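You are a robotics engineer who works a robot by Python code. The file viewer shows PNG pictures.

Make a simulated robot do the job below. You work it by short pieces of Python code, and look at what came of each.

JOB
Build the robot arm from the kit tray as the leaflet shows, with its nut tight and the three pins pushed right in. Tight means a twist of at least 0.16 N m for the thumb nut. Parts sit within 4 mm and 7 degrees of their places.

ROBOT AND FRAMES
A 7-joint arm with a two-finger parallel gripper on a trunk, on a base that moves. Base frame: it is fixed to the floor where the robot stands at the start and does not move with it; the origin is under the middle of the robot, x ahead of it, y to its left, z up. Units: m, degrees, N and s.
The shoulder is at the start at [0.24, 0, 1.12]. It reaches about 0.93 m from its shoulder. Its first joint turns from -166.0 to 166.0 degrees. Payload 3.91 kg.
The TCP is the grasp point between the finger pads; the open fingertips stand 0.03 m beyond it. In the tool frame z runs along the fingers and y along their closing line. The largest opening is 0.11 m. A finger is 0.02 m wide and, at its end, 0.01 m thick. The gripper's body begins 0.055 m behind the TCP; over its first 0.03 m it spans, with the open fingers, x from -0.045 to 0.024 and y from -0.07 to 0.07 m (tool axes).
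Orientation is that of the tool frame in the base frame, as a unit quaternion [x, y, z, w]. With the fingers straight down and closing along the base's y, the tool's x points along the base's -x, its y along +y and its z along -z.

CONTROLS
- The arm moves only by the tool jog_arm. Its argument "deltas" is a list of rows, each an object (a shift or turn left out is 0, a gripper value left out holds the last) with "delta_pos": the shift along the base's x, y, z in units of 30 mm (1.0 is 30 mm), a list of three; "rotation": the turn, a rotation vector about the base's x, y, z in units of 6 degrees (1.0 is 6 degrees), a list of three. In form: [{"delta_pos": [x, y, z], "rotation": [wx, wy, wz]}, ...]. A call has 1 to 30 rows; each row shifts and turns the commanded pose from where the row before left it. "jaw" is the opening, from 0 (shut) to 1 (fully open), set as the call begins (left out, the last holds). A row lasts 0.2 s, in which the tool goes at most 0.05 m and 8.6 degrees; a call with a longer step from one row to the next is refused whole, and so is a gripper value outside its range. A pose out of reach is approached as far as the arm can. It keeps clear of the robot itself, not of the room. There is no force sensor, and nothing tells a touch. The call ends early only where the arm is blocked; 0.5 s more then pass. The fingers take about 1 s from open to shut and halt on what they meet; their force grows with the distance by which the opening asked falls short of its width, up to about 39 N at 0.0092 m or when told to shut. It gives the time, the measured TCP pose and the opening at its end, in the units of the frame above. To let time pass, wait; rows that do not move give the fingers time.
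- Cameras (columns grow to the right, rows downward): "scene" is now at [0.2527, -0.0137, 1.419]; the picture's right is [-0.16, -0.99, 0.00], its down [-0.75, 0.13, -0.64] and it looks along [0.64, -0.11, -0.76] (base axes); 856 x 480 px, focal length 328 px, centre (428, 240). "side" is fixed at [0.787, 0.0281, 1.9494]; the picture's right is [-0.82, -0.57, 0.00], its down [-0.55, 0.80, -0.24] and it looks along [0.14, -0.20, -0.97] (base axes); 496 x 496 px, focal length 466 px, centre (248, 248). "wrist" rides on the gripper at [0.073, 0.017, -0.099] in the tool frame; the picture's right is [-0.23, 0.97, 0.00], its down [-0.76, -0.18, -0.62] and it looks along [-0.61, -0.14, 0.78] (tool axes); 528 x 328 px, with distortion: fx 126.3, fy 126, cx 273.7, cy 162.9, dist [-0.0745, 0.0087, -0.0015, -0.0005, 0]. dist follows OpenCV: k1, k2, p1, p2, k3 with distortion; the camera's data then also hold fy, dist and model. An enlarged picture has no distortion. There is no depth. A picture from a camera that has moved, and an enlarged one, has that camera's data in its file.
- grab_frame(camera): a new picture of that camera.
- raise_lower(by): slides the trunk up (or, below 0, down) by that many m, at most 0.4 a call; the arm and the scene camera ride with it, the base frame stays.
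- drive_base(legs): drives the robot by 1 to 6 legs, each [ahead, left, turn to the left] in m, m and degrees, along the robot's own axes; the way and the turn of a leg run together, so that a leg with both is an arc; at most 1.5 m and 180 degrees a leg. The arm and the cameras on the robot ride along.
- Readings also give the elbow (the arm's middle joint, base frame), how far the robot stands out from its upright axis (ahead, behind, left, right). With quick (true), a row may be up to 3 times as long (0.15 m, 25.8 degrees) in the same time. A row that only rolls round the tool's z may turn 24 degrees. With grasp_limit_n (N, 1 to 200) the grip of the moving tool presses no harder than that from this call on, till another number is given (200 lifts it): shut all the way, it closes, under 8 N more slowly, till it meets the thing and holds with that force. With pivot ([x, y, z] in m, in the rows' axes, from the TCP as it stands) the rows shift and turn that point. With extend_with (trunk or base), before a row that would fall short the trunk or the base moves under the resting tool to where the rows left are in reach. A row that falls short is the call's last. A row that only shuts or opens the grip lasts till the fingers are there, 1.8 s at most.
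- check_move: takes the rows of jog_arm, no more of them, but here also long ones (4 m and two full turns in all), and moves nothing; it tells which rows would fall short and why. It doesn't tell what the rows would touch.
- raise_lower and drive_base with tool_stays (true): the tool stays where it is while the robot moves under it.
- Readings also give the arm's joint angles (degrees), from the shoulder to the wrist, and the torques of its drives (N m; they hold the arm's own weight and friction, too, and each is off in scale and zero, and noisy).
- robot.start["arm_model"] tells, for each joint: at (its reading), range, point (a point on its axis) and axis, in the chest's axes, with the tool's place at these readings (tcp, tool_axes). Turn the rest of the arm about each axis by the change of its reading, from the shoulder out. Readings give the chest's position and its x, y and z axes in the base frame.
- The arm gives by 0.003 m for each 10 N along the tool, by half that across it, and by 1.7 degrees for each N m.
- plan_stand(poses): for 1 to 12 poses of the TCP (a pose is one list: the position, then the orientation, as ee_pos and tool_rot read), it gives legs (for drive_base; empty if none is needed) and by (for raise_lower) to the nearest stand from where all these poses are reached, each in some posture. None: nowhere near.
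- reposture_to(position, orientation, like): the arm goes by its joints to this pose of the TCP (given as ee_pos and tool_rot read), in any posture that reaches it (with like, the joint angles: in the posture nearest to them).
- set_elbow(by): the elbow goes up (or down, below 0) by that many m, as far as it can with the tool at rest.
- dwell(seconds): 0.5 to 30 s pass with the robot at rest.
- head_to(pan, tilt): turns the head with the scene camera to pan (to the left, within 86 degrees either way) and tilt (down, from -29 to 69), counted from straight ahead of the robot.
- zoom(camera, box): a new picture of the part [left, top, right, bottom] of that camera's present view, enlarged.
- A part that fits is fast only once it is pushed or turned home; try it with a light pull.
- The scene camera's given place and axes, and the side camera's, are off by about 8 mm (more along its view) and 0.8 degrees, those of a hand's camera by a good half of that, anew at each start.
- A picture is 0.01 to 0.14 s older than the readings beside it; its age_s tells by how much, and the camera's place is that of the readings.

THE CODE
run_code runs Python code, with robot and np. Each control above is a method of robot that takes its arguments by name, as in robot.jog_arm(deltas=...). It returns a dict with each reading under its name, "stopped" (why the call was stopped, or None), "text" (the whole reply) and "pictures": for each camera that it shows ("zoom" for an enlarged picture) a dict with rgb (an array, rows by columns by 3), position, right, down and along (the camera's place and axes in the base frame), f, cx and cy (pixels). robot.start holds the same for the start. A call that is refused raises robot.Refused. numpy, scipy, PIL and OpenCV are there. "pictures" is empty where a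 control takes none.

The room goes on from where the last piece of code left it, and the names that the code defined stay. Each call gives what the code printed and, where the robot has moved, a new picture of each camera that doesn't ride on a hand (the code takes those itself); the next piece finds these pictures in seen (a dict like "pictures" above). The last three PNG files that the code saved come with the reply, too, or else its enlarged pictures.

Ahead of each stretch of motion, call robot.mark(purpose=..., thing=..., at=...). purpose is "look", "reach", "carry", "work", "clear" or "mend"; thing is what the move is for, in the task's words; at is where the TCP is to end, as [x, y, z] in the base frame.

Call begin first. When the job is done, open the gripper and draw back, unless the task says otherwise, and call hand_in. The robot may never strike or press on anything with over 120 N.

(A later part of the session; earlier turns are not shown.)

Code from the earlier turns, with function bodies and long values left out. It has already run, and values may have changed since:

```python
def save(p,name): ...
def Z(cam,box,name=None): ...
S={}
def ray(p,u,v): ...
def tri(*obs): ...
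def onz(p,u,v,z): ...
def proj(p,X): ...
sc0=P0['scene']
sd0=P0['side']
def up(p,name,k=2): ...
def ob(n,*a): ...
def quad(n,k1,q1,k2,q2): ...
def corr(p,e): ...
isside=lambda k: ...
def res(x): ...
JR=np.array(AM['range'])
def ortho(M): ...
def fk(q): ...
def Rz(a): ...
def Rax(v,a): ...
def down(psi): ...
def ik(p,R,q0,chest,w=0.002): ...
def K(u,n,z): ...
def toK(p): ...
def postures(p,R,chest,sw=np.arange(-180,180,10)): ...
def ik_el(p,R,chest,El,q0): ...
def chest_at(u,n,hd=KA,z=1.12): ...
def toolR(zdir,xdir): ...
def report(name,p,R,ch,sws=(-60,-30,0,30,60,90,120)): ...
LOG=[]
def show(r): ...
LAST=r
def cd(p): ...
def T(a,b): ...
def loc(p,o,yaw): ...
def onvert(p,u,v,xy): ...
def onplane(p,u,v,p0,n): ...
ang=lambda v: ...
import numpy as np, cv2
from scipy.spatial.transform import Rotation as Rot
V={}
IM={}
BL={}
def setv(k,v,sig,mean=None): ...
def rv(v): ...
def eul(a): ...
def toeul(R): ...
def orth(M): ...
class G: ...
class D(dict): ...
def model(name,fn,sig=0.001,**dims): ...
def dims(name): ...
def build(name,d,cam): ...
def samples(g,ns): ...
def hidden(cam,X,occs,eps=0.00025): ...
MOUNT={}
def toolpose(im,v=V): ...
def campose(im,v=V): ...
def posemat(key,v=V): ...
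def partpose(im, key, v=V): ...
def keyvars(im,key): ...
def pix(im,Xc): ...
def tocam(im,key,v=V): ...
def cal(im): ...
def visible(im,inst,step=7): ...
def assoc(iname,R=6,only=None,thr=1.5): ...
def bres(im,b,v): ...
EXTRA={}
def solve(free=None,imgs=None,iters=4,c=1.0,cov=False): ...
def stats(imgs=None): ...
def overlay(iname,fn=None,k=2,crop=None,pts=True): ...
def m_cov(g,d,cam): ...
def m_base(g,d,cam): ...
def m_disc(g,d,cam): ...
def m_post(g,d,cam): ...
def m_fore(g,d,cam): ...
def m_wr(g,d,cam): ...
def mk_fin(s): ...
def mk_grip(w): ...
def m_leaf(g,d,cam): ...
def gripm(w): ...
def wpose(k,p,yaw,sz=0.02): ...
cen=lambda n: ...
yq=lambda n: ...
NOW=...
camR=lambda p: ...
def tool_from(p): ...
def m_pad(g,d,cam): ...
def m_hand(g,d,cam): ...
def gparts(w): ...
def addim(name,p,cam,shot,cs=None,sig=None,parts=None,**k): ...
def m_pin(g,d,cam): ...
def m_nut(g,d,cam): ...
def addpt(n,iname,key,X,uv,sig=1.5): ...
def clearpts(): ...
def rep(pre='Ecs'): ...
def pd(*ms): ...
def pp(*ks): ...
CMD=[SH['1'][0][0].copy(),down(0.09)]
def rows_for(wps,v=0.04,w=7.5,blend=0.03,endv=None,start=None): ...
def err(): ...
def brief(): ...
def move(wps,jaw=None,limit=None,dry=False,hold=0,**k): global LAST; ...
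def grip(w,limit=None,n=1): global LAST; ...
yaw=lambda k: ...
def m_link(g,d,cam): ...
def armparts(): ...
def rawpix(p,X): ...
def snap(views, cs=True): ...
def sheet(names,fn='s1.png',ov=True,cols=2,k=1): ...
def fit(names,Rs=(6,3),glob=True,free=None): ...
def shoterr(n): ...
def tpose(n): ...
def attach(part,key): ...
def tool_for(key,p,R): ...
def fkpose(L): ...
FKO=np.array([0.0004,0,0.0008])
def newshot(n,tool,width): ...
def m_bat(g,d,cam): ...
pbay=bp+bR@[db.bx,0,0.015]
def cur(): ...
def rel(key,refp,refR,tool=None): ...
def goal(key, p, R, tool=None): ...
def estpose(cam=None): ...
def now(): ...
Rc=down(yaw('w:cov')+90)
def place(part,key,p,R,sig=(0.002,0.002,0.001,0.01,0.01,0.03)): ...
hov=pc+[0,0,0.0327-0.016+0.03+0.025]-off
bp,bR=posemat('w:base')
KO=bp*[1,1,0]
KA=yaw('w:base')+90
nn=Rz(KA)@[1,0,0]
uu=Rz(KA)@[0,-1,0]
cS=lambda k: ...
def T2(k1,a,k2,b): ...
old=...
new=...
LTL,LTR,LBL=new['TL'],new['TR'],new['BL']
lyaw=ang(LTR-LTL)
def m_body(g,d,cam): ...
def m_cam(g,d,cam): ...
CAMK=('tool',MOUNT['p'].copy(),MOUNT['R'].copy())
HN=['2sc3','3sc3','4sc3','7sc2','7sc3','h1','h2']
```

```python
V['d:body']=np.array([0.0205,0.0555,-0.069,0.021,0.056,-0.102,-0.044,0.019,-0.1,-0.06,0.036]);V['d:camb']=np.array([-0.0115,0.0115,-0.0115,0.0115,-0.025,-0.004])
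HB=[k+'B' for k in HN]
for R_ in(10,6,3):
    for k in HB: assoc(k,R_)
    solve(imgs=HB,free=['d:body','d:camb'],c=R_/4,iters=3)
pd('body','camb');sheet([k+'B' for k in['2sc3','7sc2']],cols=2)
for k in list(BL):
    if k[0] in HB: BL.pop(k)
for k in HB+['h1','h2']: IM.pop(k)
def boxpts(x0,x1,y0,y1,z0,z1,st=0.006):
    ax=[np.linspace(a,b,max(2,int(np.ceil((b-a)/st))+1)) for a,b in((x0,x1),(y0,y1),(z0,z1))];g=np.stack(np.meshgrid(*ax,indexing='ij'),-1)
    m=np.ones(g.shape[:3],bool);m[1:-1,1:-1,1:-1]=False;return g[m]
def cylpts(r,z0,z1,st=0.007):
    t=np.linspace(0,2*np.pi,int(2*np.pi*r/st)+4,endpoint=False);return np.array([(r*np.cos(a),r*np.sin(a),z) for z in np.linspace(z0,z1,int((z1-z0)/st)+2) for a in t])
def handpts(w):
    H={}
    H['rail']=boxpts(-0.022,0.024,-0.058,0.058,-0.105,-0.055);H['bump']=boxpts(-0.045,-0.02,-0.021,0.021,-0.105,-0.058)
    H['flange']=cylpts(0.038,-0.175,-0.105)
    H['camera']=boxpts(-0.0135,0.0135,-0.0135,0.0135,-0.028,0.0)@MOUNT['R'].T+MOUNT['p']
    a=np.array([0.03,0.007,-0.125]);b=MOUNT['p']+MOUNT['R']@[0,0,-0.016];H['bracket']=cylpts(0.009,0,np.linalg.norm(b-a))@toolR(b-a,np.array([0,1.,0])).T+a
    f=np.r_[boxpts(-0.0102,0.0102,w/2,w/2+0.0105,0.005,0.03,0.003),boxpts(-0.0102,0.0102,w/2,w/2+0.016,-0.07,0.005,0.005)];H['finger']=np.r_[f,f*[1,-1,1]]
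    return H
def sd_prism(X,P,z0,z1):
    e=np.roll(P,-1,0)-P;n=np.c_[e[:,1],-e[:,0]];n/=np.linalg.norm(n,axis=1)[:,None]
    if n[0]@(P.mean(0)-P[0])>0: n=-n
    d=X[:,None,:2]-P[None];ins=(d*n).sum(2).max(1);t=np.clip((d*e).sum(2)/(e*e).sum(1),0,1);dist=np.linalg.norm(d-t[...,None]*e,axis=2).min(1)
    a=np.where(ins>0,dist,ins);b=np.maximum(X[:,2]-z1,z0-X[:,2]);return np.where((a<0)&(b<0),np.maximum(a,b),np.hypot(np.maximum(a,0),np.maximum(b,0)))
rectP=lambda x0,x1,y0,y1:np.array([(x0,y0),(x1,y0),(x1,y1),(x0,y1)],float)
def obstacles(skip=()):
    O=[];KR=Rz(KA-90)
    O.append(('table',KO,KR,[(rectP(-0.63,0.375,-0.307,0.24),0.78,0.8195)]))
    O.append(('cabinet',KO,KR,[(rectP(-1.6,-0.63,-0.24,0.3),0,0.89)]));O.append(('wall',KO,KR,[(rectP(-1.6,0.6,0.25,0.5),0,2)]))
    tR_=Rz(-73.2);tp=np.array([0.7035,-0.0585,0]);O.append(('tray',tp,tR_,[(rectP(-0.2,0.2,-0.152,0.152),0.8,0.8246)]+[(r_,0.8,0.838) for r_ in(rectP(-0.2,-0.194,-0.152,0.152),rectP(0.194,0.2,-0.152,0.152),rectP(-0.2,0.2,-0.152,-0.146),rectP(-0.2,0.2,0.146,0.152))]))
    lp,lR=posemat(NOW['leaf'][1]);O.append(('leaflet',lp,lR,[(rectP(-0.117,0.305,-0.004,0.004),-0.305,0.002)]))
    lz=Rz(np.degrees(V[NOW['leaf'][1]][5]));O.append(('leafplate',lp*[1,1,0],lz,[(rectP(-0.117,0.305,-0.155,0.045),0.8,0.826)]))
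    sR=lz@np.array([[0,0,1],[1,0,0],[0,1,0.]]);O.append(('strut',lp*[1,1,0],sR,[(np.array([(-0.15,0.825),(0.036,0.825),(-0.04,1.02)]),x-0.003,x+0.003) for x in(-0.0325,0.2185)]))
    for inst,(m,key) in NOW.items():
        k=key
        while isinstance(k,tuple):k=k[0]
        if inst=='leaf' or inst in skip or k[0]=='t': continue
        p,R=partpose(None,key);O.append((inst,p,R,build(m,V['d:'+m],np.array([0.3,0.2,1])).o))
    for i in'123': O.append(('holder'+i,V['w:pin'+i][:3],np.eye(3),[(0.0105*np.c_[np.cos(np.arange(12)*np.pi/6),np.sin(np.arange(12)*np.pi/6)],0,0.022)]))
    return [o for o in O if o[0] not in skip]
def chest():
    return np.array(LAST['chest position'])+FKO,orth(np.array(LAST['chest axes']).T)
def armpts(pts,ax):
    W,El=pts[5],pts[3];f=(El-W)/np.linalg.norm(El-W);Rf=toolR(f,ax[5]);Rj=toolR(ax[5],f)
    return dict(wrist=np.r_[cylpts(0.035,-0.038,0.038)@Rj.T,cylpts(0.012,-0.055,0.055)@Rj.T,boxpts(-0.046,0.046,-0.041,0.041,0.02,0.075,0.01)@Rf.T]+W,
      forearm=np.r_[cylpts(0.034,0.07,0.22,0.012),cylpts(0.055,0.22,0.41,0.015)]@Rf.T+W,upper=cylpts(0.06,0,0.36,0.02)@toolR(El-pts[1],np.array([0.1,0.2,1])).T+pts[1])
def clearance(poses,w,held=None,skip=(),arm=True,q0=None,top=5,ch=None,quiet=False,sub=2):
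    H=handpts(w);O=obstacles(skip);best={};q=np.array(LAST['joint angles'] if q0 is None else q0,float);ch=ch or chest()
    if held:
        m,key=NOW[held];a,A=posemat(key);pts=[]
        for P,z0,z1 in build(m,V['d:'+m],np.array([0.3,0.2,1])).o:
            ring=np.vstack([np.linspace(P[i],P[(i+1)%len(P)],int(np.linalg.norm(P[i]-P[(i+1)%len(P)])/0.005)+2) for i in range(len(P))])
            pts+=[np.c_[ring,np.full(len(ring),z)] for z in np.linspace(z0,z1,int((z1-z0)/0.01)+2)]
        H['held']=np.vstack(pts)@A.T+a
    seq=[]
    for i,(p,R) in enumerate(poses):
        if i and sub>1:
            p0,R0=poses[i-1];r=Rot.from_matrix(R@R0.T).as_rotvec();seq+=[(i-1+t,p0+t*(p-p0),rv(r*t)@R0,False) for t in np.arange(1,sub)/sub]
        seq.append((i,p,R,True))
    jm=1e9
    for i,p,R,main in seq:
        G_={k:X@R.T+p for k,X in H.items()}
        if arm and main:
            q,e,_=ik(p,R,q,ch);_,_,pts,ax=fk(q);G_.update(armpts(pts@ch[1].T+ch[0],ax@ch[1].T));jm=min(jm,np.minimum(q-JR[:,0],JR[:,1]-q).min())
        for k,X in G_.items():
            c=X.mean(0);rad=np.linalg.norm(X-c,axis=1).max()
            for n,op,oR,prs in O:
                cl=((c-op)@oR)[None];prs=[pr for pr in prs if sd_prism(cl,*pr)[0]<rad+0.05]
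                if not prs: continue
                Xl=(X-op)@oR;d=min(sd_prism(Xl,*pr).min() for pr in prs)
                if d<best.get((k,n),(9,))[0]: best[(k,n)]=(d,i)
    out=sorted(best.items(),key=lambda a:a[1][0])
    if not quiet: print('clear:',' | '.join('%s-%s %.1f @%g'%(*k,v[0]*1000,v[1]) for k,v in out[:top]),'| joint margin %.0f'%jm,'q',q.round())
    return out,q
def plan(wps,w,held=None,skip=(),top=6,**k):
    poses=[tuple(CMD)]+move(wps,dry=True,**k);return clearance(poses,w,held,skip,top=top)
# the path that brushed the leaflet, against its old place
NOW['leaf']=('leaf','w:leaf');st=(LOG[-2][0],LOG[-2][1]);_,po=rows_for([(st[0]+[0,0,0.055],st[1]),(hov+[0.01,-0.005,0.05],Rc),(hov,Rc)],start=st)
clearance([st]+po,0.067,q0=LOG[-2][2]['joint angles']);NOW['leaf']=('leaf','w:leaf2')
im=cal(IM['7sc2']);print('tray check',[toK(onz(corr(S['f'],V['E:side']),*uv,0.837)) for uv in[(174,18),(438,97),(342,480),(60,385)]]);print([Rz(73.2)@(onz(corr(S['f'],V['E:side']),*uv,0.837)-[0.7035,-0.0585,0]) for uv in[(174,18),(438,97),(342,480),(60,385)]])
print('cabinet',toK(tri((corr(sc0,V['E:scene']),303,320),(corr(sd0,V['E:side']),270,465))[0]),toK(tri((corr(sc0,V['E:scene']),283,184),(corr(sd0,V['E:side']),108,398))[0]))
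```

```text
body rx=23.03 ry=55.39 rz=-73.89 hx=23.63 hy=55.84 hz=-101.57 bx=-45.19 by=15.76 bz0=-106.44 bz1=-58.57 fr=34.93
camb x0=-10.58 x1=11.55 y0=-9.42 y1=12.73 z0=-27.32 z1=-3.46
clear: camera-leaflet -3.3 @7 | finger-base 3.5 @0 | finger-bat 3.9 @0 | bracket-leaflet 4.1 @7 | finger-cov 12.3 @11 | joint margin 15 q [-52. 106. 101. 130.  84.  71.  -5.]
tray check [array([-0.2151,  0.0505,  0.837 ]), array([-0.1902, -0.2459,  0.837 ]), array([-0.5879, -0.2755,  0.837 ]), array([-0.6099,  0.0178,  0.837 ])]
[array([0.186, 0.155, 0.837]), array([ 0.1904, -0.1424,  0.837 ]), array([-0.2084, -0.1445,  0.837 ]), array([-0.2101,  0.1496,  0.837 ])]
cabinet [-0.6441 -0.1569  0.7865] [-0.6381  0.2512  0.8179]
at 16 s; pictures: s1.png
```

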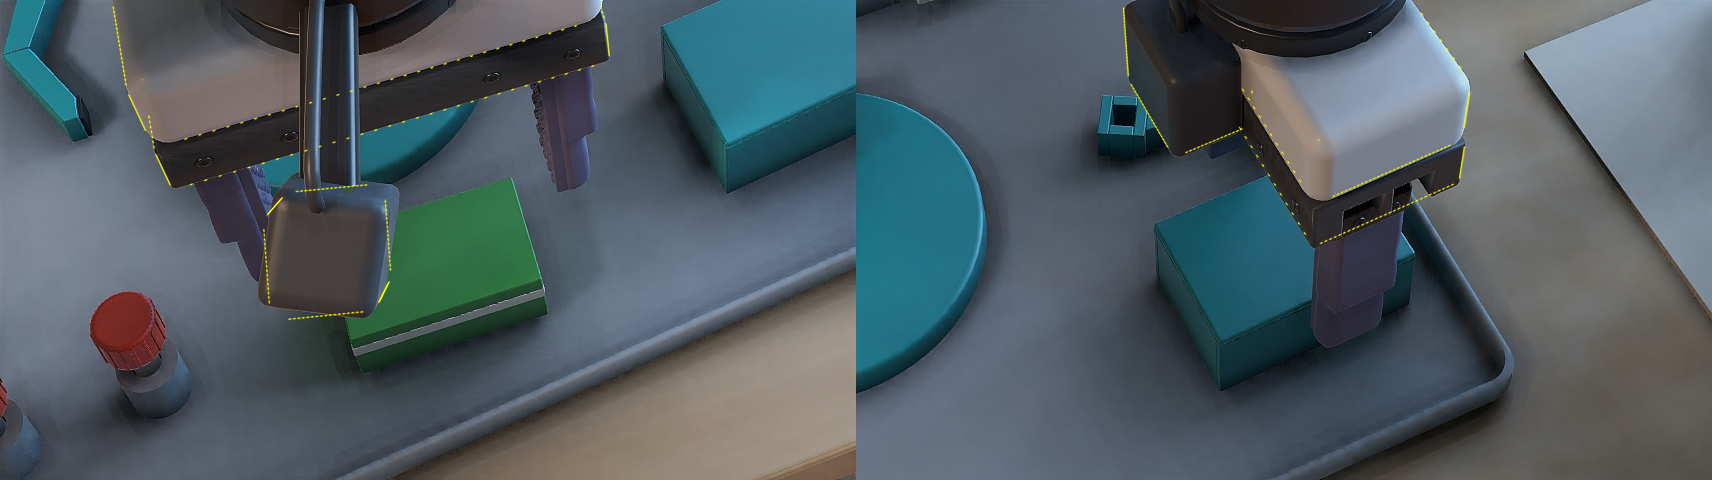

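```python
import inspect
_ob=obstacles
def obstacles(skip=()):
    O=[]
    for n,p,R,prs in _ob(skip):
        if n=='cabinet': prs=[(rectP(-1.6,-0.63,-0.18,0.3),0,0.825)]
        if n=='tray': p=p+R@[-0.0105,0.0045,0]
        O.append((n,p,R,prs))
    return O
_hp=handpts
def handpts(w):
    H=_hp(w);H['camera']=boxpts(-0.015,0.015,-0.015,0.015,-0.03,0.0)@MOUNT['R'].T+MOUNT['p'];H['bump']=boxpts(-0.0455,-0.02,-0.018,0.018,-0.108,-0.058);return H
pc=V['w:cov'][:3].copy();Rc=down(yaw('w:cov')+90)
def goalT(p,R,tool=None):
    tp,tR=tool or tpose(cur());return CMD[0]+p-tp,orth(R@tR.T@CMD[1])
g=goalT(pc+[0,0,0.0327-0.017+0.03],Rc);plan([g],0.067,v=0.02,blend=0.02)
robot.mark(purpose='reach',thing='cover',at=list(g[0]))
move([g],v=0.02,blend=0.02);grip(0,limit=22)
def attach(part,key):
    p,R=now();wp_,wR=partpose(None,NOW[part][1])
    a=R.T@(wp_-p);setv(key,[*a,*toeul(R.T@wR)],[0.003]*3+[0.03]*3);NOW[part]=(NOW[part][0],key);print(key,a,np.degrees(V[key][3:]))
attach('cov','t:cov')
bp,bR=posemat('w:base');db=dims('base');ref=(bp+bR@[db.bx,0,0],bR)
tg=tool_for('t:cov',ref[0]+[0,0,0.0276+0.008],ref[1]);print(ang(-tg[1][:,0]));tg=(tg[0]-[0.001,-0.001,0],down(KA))
wp=[(K(-0.255,-0.17,0.95),down(100)),(K(-0.22,-0.04,0.965),down(40)),(tg[0]+[0,0,0.02]-0.015*uu,tg[1]),tg]
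plan(wp,0.048,held='cov',top=8)
```

```text
3 rows
every row is in reach
clear: finger-cov 8.8 @1.5 | finger-fB 16.7 @3 | finger-tray 17.5 @3 | finger-table 22.6 @3 | camera-leaflet 23.2 @0 | bracket-leaflet 40.6 @0 | joint margin 17 q [-51. 105. 105. 130.  88.  69.  -6.]
t 17.3 stop None ee [0.6656, -0.2105, 0.8715] err [-0.6 -1.7 -0.7] [-0.1  -0.16  0.05] w 0.0675 
  q [-50.4, 104.8, 104.7, 130.1, 87.8, 69.3, -6.1] tq [0.49, 14.87, -8.42, -1.04, 0.05, -0.24, -0.1] elbow [0.556, 0.1101, 1.2032] chest z 1.118
t 18.9 stop None ee [0.6661, -0.2104, 0.8716] err [-0.1 -1.6 -0.6] [-0.1  -0.16  0.14] w 0.0483 
  q [-50.3, 104.8, 104.7, 130.0, 87.8, 69.3, -6.1] tq [0.31, 15.52, -8.86, -0.98, -0.05, -0.27, -0.1] elbow [0.5575, 0.1105, 1.2024] chest z 1.118
t:cov [-0.0005  0.0008  0.0477] [-179.9617   -0.0666  -89.8322]
13.01317344559447
17 rows
every row is in reach
clear: held-tray -0.3 @0 | held-table 4.8 @0 | held-bat 9.0 @17 | held-fB 16.7 @1.5 | finger-tray 17.5 @0 | finger-fB 21.7 @0 | camera-leaflet 21.7 @4.5 | finger-table 22.6 @0 | joint margin 15 q [-22.  97.  96.  79.  82.  86. 111.]
at 19 s; pictures: scene, side
```

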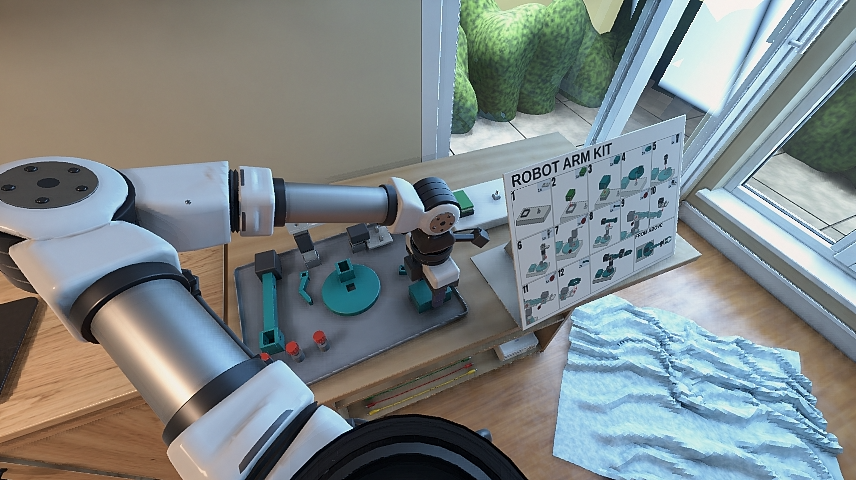

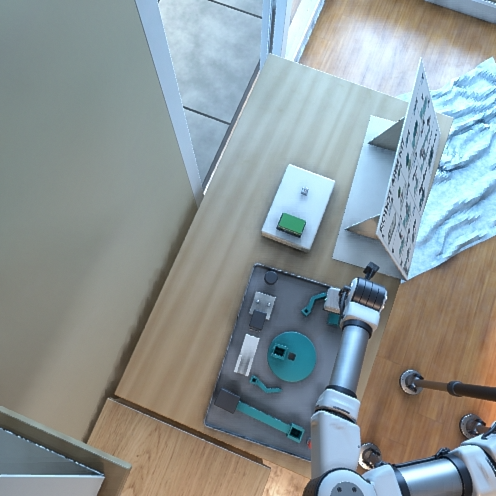

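```python
tg=tool_for('t:cov',ref[0]+[0,0,0.018],ref[1]);tg=(tg[0]-[0.001,-0.001,-0.0005],down(KA))
wp=[(K(-0.275,-0.17,0.95),down(100)),(K(-0.235,-0.04,0.965),down(40)),(tg[0]+[0,0,0.045]-0.005*uu,tg[1]),(tg[0]+[0,0,0.018],tg[1]),tg]
kw=dict(v=[0.04,0.04,0.04,0.02,0.009])
out,_=plan(wp,0.048,held='cov',top=8,**kw)
assert dict(out)[('camera','leaflet')][0]>0.025
robot.mark(purpose='carry',thing='cover',at=list(tg[0]))
move(wp,**kw)
ns=snap([('wrist',pbay,4),('wrist',pbay+bR@[0.06,0,0],3),('scene',pbay+[0,0,0.015],6),('side',pbay+bR@[0.03,0,0],6)])
cv=fit(ns,(8,5,3));shoterr(cur());pp('t:cov','w:base');bp,bR=posemat('w:base');db=dims('base');ref=(bp+bR@[db.bx,0,0],bR);rel('t:cov',*ref)
sheet(ns)
```

```text
19 rows
every row is in reach
clear: held-tray -0.3 @0 | held-bat 4.3 @18 | held-table 4.8 @0 | held-base 6.8 @19 | finger-bat 10.0 @19 | held-fB 16.9 @1 | finger-tray 17.5 @0 | finger-fB 21.7 @0 | joint margin 15 q [-22.  96.  97.  79.  83.  85. 111.]
t 23.2 stop None ee [0.8795, -0.3167, 0.9184] err [-1.7  0.4 -0.6] [-0.14  0.21 -0.1 ] w 0.0483 
  q [-21.7, 96.4, 97.0, 79.3, 82.3, 84.3, 110.5] tq [0.0, 23.87, -10.16, -1.49, 0.12, -0.25, -0.15] elbow [0.6535, -0.0375, 1.1525] chest z 1.118
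8wr0 | cov 180 0.51 | base 64 0.38 | padP 29 1.31 | padM 36 0.21
8wr1 | cov 121 0.43 | base 109 0.41 | padP 26 1.17 | padM 34 0.16
8sc2 | cov 120 0.30 | base 195 0.26 | nut 89 0.32 | padP 27 0.48 | padM 23 0.52
8si3 | cov 17 0.50 | base 41 0.36
shot 8 tool-cmd [-0.52 -0.54  0.17] [-0.13  0.04 -0.06] camread-cmd [-0.77 -0.22  0.21] [-0.09  0.04 -0.11] ee-cmd [-1.72  0.39 -0.57]
t:cov [-0.0003  0.0007  0.0478] [-180.44   -0.4   -90.37]
w:base [ 0.9042 -0.4126  0.8528] [ -0.    -0.   -77.16]
rel mm [-0.59 -1.52 18.54] deg [-0.51  0.28  0.32]
at 23 s; pictures: scene, side, s1.png
```

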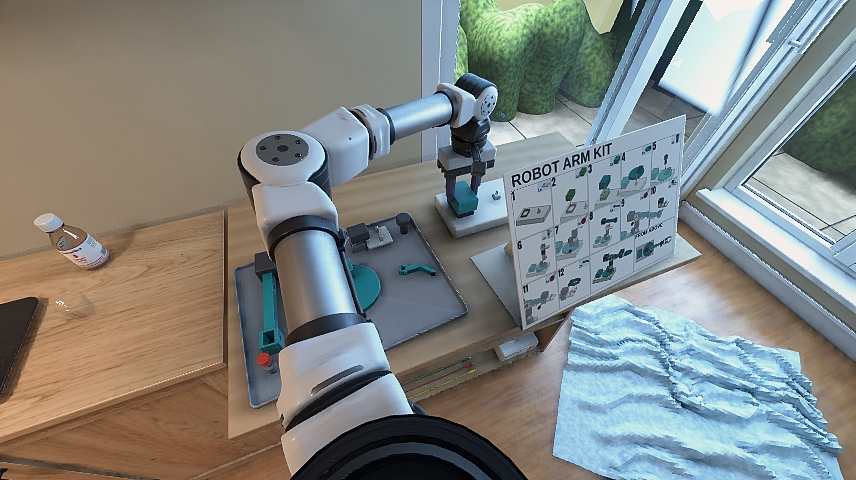

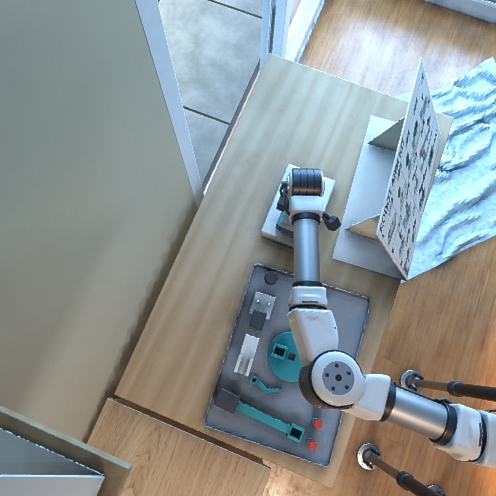

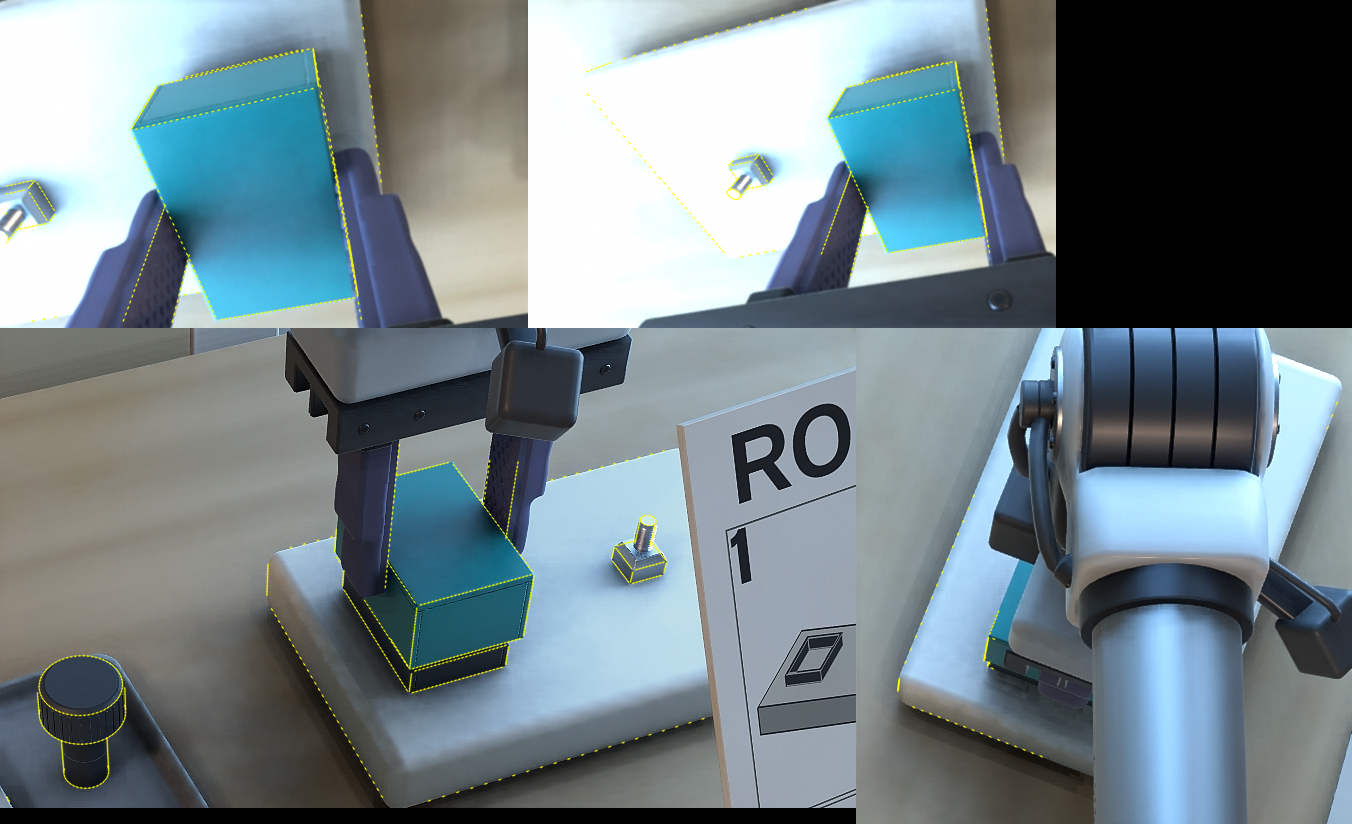

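```python
def centre(key,ax,o=(0,0,0),sp=0.00015,sa=0.002):
    # a flat-sided part in the grip: its axis ax lies along the closing line, the point o in the middle
    def f(v):
        p,R=posemat(key,v);a=R@np.array(ax,float);return np.r_[(p+R@np.array(o,float))[1]/sp,a[0]/sa,a[2]/sa]
    EXTRA['c'+key]=([key],f)
centre('t:cov',(1,0,0),(0,0,0.025));centre('t:bat',(0,1,0),(0,0,0.02))
cv=fit(ns,(3,2));shoterr(cur());pp('t:cov','w:base');bp,bR=posemat('w:base');db=dims('base');ref=(bp+bR@[db.bx,0,0],bR);rel('t:cov',*ref);rep('E');pd('cov','pad')
overlay(ns[0],'s1.png',k=3,crop=(90,20,450,328));overlay(ns[2],'s2.png',k=3,crop=(300,110,580,390))
```

```text
8wr0 | cov 179 0.48 | base 60 0.43 | padP 29 1.29 | padM 35 0.19
8wr1 | cov 117 0.44 | base 108 0.38 | padP 25 1.12 | padM 34 0.13
8sc2 | cov 119 0.32 | base 193 0.26 | nut 89 0.32 | padP 27 0.45 | padM 23 0.45
8si3 | cov 17 0.19 | base 41 0.34
shot 8 tool-cmd [-0.58 -0.5   0.31] [-0.12  0.04 -0.05] camread-cmd [-0.77 -0.22  0.21] [-0.09  0.04 -0.11] ee-cmd [-1.72  0.39 -0.57]
t:cov [-0.0005  0.0004  0.048 ] [-180.44   -0.04  -90.07]
w:base [ 0.9043 -0.4127  0.8527] [ -0.    -0.   -77.16]
rel mm [-0.4  -1.49 18.52] deg [-0.51 -0.07  0.02]
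E:scene [-6.54  0.16 19.43] [ 0.133  0.262 -0.947]
E:side [  3.62  -1.04 -13.94] [ 0.577  0.317 -0.22 ]
E:wrist [ 7.58 -0.76 -4.32] [-0.114  0.524 -0.192]
cov a=24.13 b=34.99 h=32.75
pad a=9.99 g=0.53 zt=30.07
at 23 s; pictures: s1.png, s2.png
```

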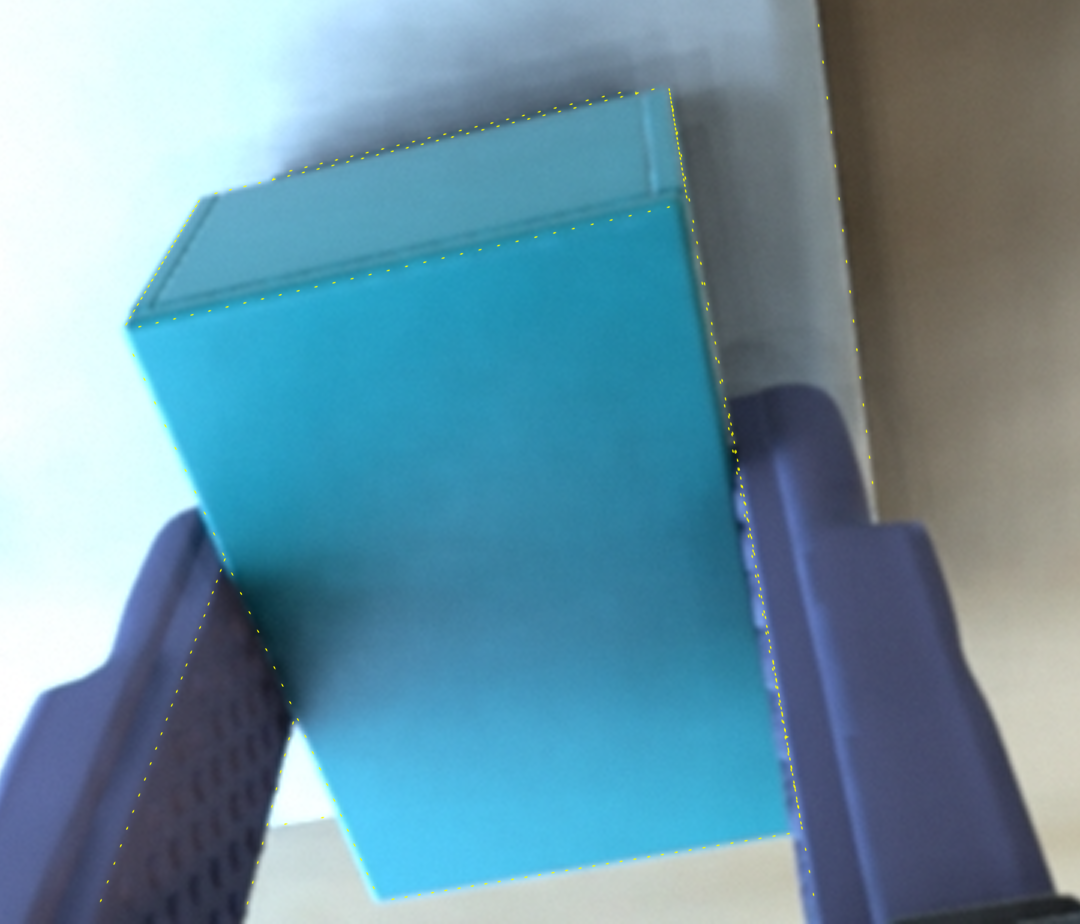

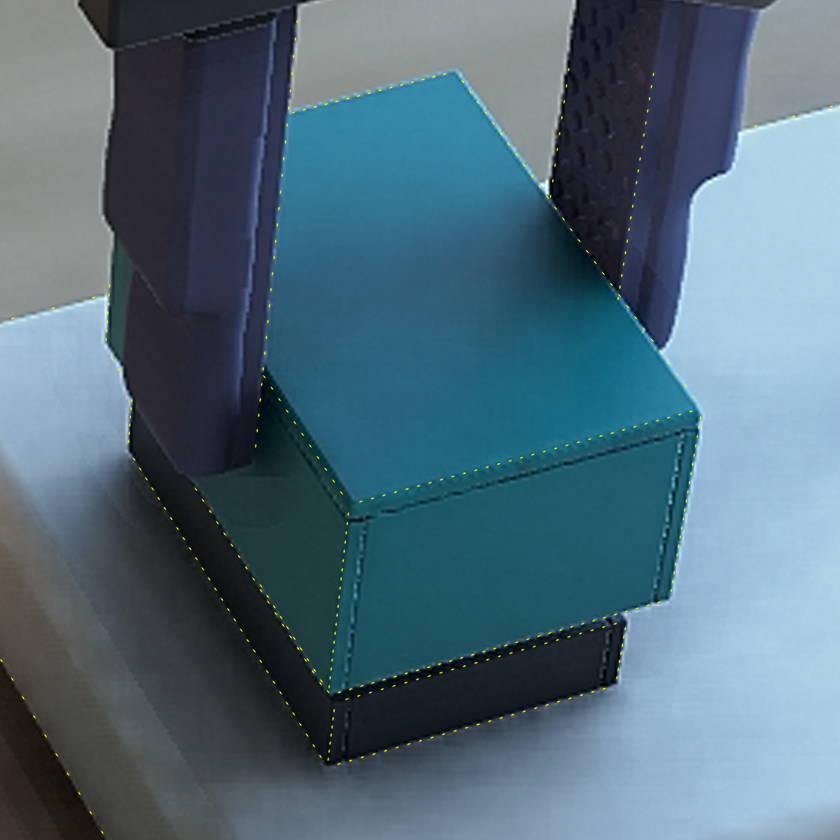

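```python
g1=goal('t:cov',ref[0]+[0,0,0.015]+0.0002*uu,ref[1]);g2=goal('t:cov',ref[0]+[0,0,0.008]+0.0002*uu,ref[1])
robot.mark(purpose='carry',thing='cover',at=list(g2[0]-[0,0,0.009]))
move([g1,g2],v=[0.002,0.003],blend=0.005)
ns=snap([('wrist',pbay,4),('scene',pbay+[0,0,0.015],6)])
cv=fit(ns,(4,2));shoterr(cur());pp('t:cov');bp,bR=posemat('w:base');db=dims('base');ref=(bp+bR@[db.bx,0,0],bR);rel('t:cov',*ref)
sheet(ns,ov=False)
```

```text
t 24.5 stop None ee [0.8822, -0.318, 0.9125] err [-0.2 -0.5  4.1] [-0.38  0.23 -0.08] w 0.0483 
  q [-21.4, 95.8, 97.5, 78.7, 83.0, 83.7, 110.7] tq [2.04, 18.96, -7.63, -0.58, -0.31, -0.17, -0.17] elbow [0.6536, -0.0374, 1.1481] chest z 1.1196
9wr0 | cov 179 0.33 | base 53 0.35 | padP 29 1.15 | padM 35 0.15
9sc1 | cov 119 0.30 | base 167 0.20 | nut 89 0.30 | padP 26 0.45 | padM 21 0.55
shot 9 tool-cmd [ 0.62 -0.57  4.18] [-0.29  0.21 -0.01] camread-cmd [ 0.83 -0.24  4.42] [-0.26  0.21 -0.04] ee-cmd [-0.2  -0.5   4.06]
t:cov [-0.0003  0.0004  0.0479] [-180.45   -0.03  -90.14]
rel mm [ 0.62  0.83 11.95] deg [-0.2  -0.14  0.12]
at 25 s; pictures: scene, side, s1.png
```

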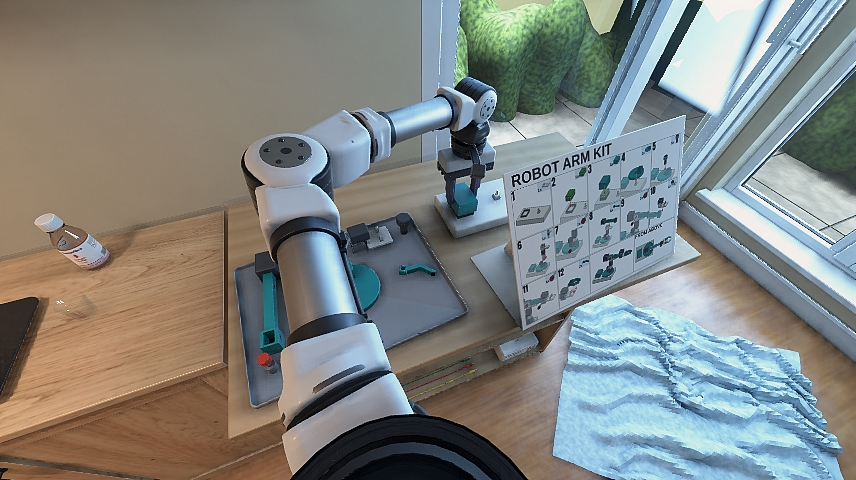

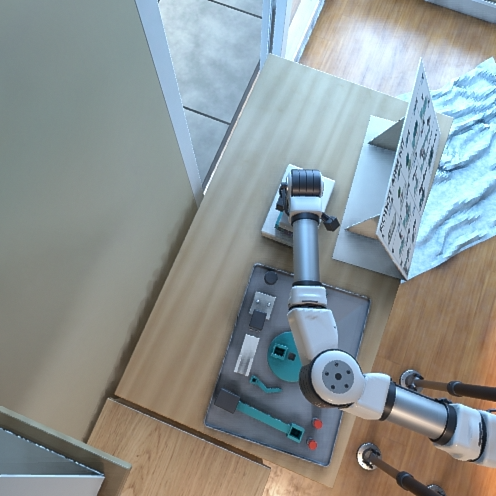

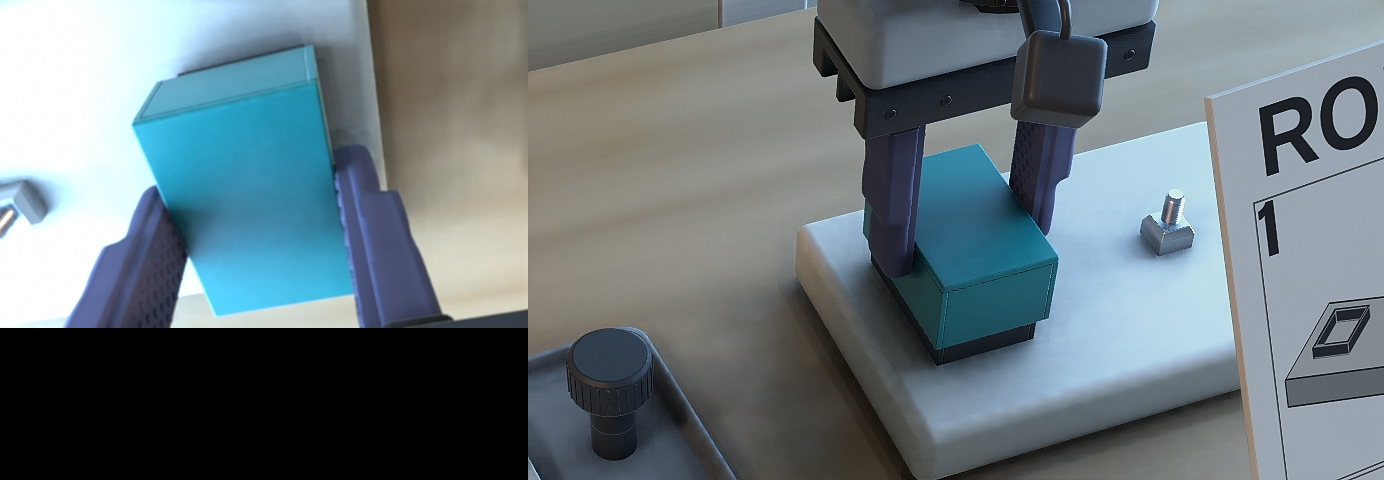

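```python
robot.mark(purpose='carry',thing='cover',at=list(CMD[0]-[0,0,0.008]))
d=-0.0006*uu-0.0008*nn
move([(CMD[0]+[0,0,0.0028],CMD[1]),(CMD[0]+d+[0,0,0.0025],CMD[1]),(CMD[0]+d+[0,0,0.0005],CMD[1])],v=[0.003,0.0006,0.002],blend=0.003)
ns=snap([('wrist',pbay,4),('scene',pbay+[0,0,0.015],6)])
cv=fit(ns,(6,3,2));shoterr(cur());pp('t:cov');bp,bR=posemat('w:base');db=dims('base');ref=(bp+bR@[db.bx,0,0],bR);rel('t:cov',*ref)
sheet(ns,ov=False)
```

```text
t 25.5 stop None ee [0.882, -0.3183, 0.9125] err [ 0.5 -1.2  3.6] [-0.37  0.11  0.03] w 0.0483 
  q [-21.5, 95.8, 97.4, 78.9, 83.0, 83.6, 110.6] tq [0.44, 19.41, -7.23, -1.43, 0.06, 0.05, -0.02] elbow [0.6522, -0.0384, 1.1511] chest z 1.1194
10wr0 | cov 179 0.37 | base 56 0.20 | padP 29 1.05 | padM 35 0.14
10sc1 | cov 119 0.29 | base 169 0.21 | nut 89 0.28 | padP 26 0.37 | padM 21 0.65
shot 10 tool-cmd [ 1.4  -1.34  3.76] [-0.36  0.13 -0.  ] camread-cmd [ 1.42 -1.01  4.05] [-0.35  0.13 -0.01] ee-cmd [ 0.51 -1.21  3.56]
t:cov [-0.0003  0.0005  0.0478] [-180.45   -0.03  -90.2 ]
rel mm [ 1.02  0.6  12.03] deg [-0.15 -0.23  0.17]
at 26 s; pictures: scene, side, s1.png
```

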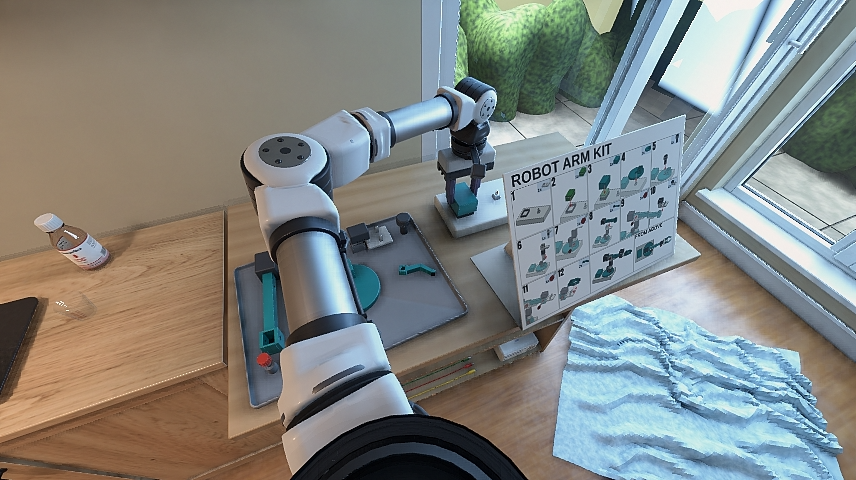

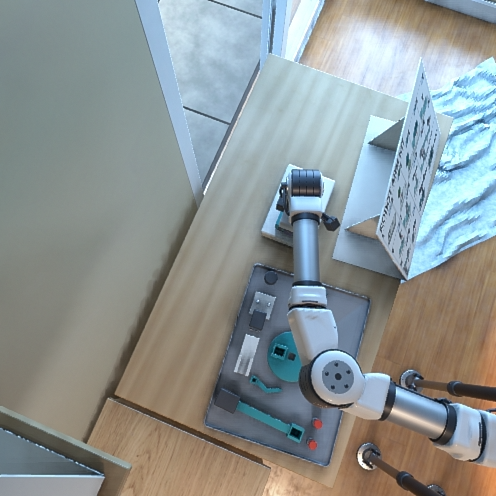

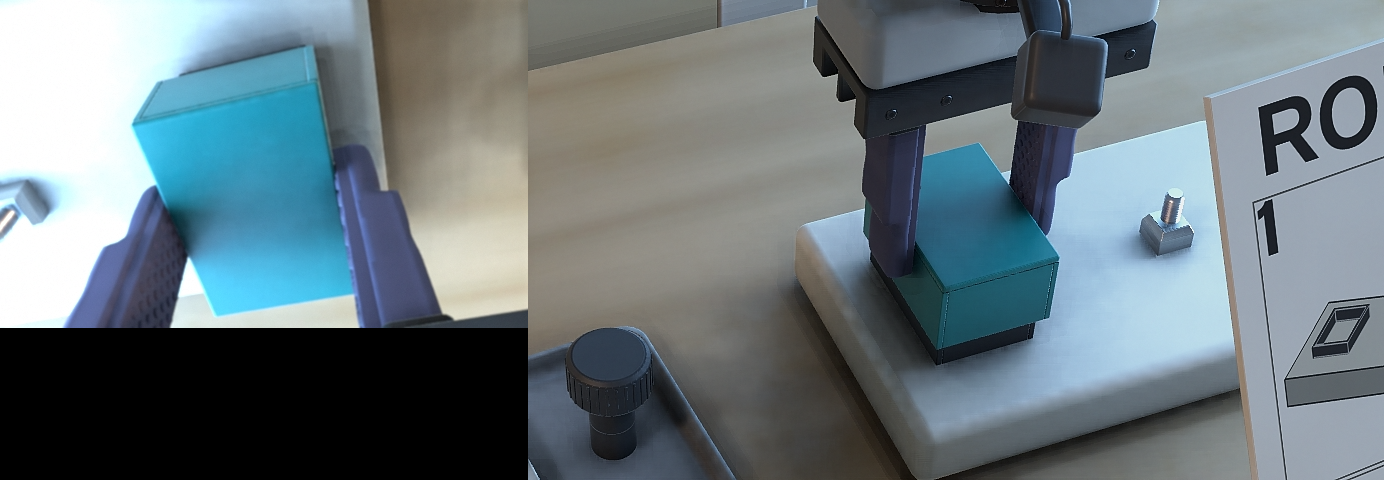

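```python
robot.mark(purpose='mend',thing='cover',at=list(CMD[0]+[0,0,0.002]))
d=-0.0012*uu-0.0004*nn
move([(CMD[0]+[0,0,0.003],CMD[1]),(CMD[0]+d+[0,0,0.0028],CMD[1])],v=[0.003,0.0005],blend=0.003)
def look(key,views,Rs=(5,3,2),glob=False):
    global bp,bR,db,ns
    ns=snap(views);n=cur()
    if glob: fit(ns,Rs)
    else: fit(ns,Rs,glob=False,free=['s:'+n,'cs#'+n]+([key] if key else []))
    shoterr(n);bp,bR=posemat('w:base');db=dims('base')
    if key: pp(key)
look('t:cov',[('wrist',pbay,4),('scene',pbay+[0,0,0.015],6)],glob=True);rel('t:cov',*ref)
```

```text
t 26.4 stop None ee [0.8805, -0.3165, 0.9113] err [-0.3 -0.5 -0.4] [-0.47 -0.01  0.03] w 0.0483 
  q [-21.9, 95.8, 97.5, 79.5, 83.2, 83.3, 110.3] tq [-0.57, 24.04, -10.42, -0.91, 0.14, 0.16, -0.1] elbow [0.6519, -0.0343, 1.1496] chest z 1.1188
11wr0 | cov 178 0.31 | base 51 0.21 | padP 29 0.84 | padM 36 0.13
11sc1 | cov 118 0.31 | base 166 0.23 | nut 89 0.25 | padP 26 0.31 | padM 19 0.54
shot 11 tool-cmd [ 0.95 -0.69 -0.38] [-0.39 -0.03  0.05] camread-cmd [ 0.9  -0.52 -0.18] [-0.38 -0.03  0.01] ee-cmd [-0.33 -0.49 -0.44]
t:cov [-0.0002  0.0005  0.0477] [-180.44   -0.03  -90.22]
rel mm [-0.88 -0.01 10.75] deg [ 0.01 -0.29  0.26]
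at 26 s; pictures: scene, side, 142_zoom.png, 144_zoom.png
```

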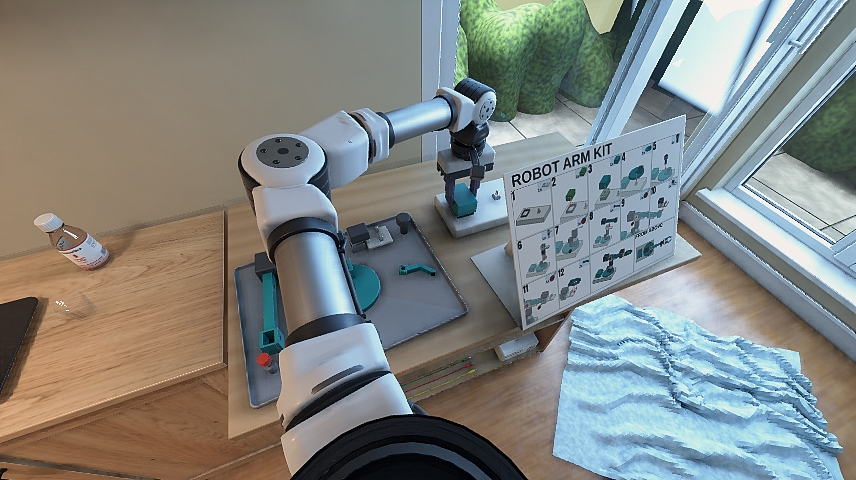

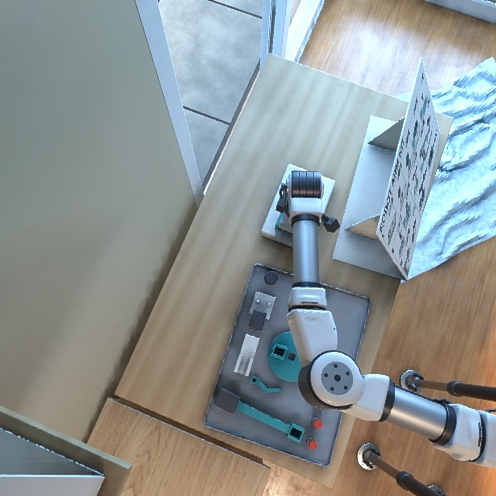

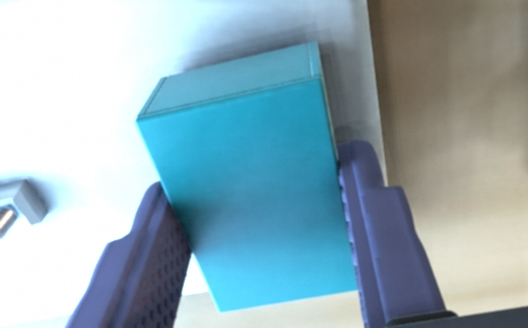

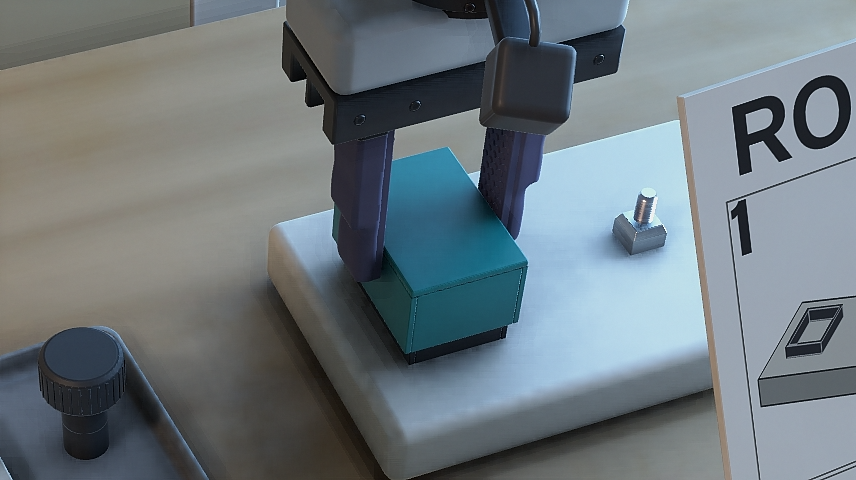

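```python
g=(CMD[0]+0.0005*uu+[0,0,-0.01075-0.0012],CMD[1])
robot.mark(purpose='carry',thing='cover',at=list(g[0]))
move([g],v=0.004,blend=0.005)
look('t:cov',[('wrist',pbay,4),('scene',pbay+[0,0,0.015],6)],Rs=(6,3,2));rel('t:cov',*ref);sheet(ns,ov=False)
```

```text
t 27.5 stop None ee [0.8798, -0.317, 0.9002] err [-1.1 -0.5  0.4] [-0.47 -0.01  0.03] w 0.0483 
  q [-21.9, 95.0, 98.1, 79.6, 83.8, 82.4, 110.2] tq [-0.18, 22.3, -8.86, -1.25, -0.13, 0.79, 0.0] elbow [0.6553, -0.0369, 1.1453] chest z 1.1189
12wr0 | cov 180 0.45 | base 35 0.38 | padP 28 0.88 | padM 38 0.21
12sc1 | cov 116 0.26 | base 119 0.22 | nut 90 0.31 | padP 26 0.19 | padM 17 0.36
shot 12 tool-cmd [ 0.49 -0.28  1.13] [-0.49 -0.02  0.08] camread-cmd [ 0.4  -0.26  1.2 ] [-0.49 -0.02  0.05] ee-cmd [-1.14 -0.5   0.41]
t:cov [-0.0003  0.0003  0.0478] [-180.45   -0.03  -90.07]
rel mm [-0.6  -0.37  0.22] deg [-0.03 -0.38  0.12]
at 27 s; pictures: scene, side, s1.png
```

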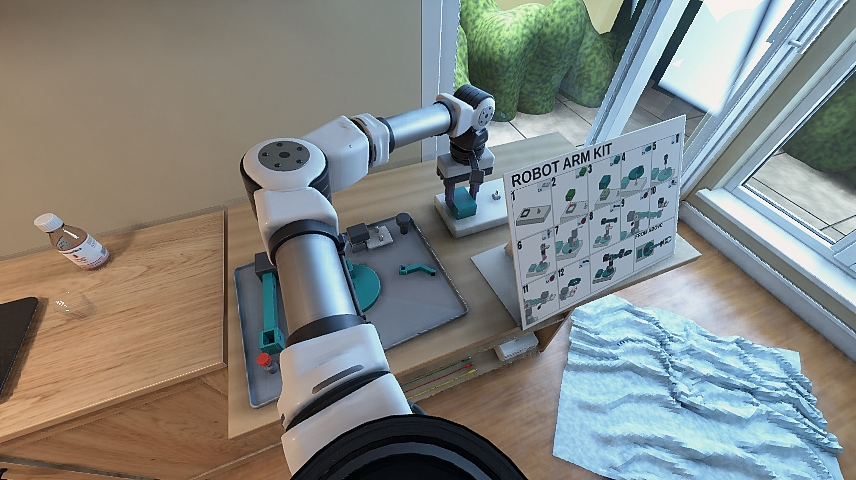

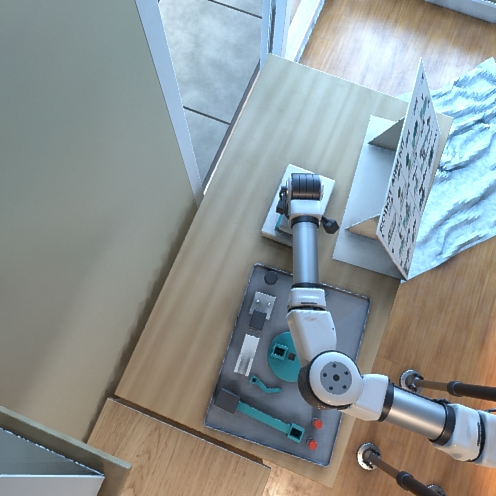

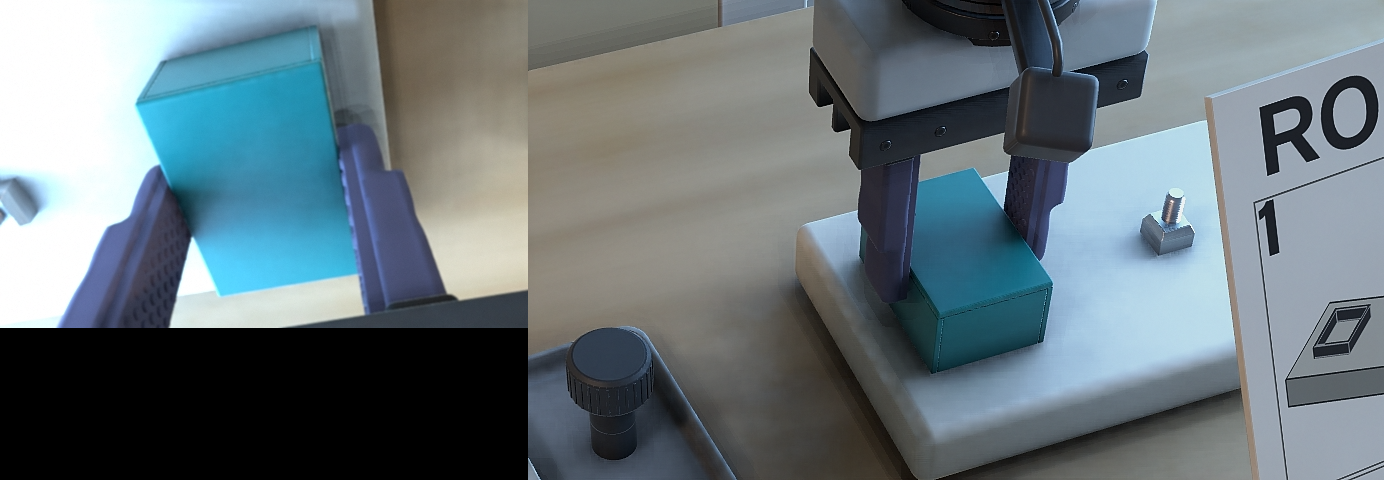

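```python
tp,tR=tpose(cur());a,A=posemat('t:cov');covp,covR=tp+tR@a,tR@A
dp,dR=posemat('w:disc');dd=dims('disc');print(toK(dp),toK(V['w:post'][:3]))
for psi in(90,0,180):
    p=dp+dR@[dd.x,0,dd.h-0.015+0.03];R=down(yaw('w:disc')+psi)
    print(psi);clearance([(p+[0,0,0.05],R),(p,R)],0.042,skip=('disc',),arm=False,top=4)
```

```text
[-0.3924 -0.114   0.8246] [-0.4538 -0.0166  0.8246]
90
clear: rail-post -1.4 @1 | finger-post 16.1 @0.5 | finger-tray 26.5 @1 | finger-wr 27.8 @1 | joint margin 1000000000 q [-22.  95.  98.  80.  84.  82. 110.]
0
clear: bump-post 7.4 @1 | finger-tray 26.5 @1 | flange-post 29.1 @1 | rail-post 30.0 @0.5 | joint margin 1000000000 q [-22.  95.  98.  80.  84.  82. 110.]
180
clear: camera-post 22.5 @1 | finger-tray 26.5 @1 | rail-post 28.0 @0.5 | flange-post 29.1 @1 | joint margin 1000000000 q [-22.  95.  98.  80.  84.  82. 110.]
at 27 s; pictures: none, as the robot has not moved
```

```python
robot.mark(purpose='clear',thing='cover',at=list(CMD[0]+[0,0,0.04]))
grip(0.06);place('cov','w:cov2',covp,covR);NOW.pop('bat')
off=np.array([0.0007,-0.0007,0])
Rd=down(yaw('w:disc')+180);gd=dp+dR@[dd.x,0,dd.h-0.023+0.03];hov=gd+[0,0,0.033]-off
wp=[(CMD[0]+[0,0,0.05],down(KA+4)),(K(-0.2,-0.045,0.975),down(85)),(K(-0.34,-0.09,0.965),down(175)),(hov+[0,0,0.02],Rd),(hov,Rd)]
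kw=dict(w=8.2,v=[0.04,0.04,0.04,0.03,0.02],blend=0.02)
out,_=plan(wp,0.06,top=8,**kw)
```

```text
t 28.2 stop None ee [0.88, -0.316, 0.8984] err [-0.9  0.5 -1.4] [-0.03  0.15  0.15] w 0.0597 
  q [-21.7, 95.1, 98.4, 79.5, 83.9, 82.7, 110.1] tq [1.2, 23.93, -9.98, -0.91, 0.08, -0.1, -0.11] elbow [0.6562, -0.0357, 1.1465] chest z 1.1189
Traceback (most recent call last):
  File "code45", line 8, in <module>
    out,_=plan(wp,0.06,top=8,**kw)
          ~~~~^^^^^^^^^^^^^^^^^^^^
TypeError: plan() got multiple values for argument 'w'
at 28 s; pictures: scene, side
```

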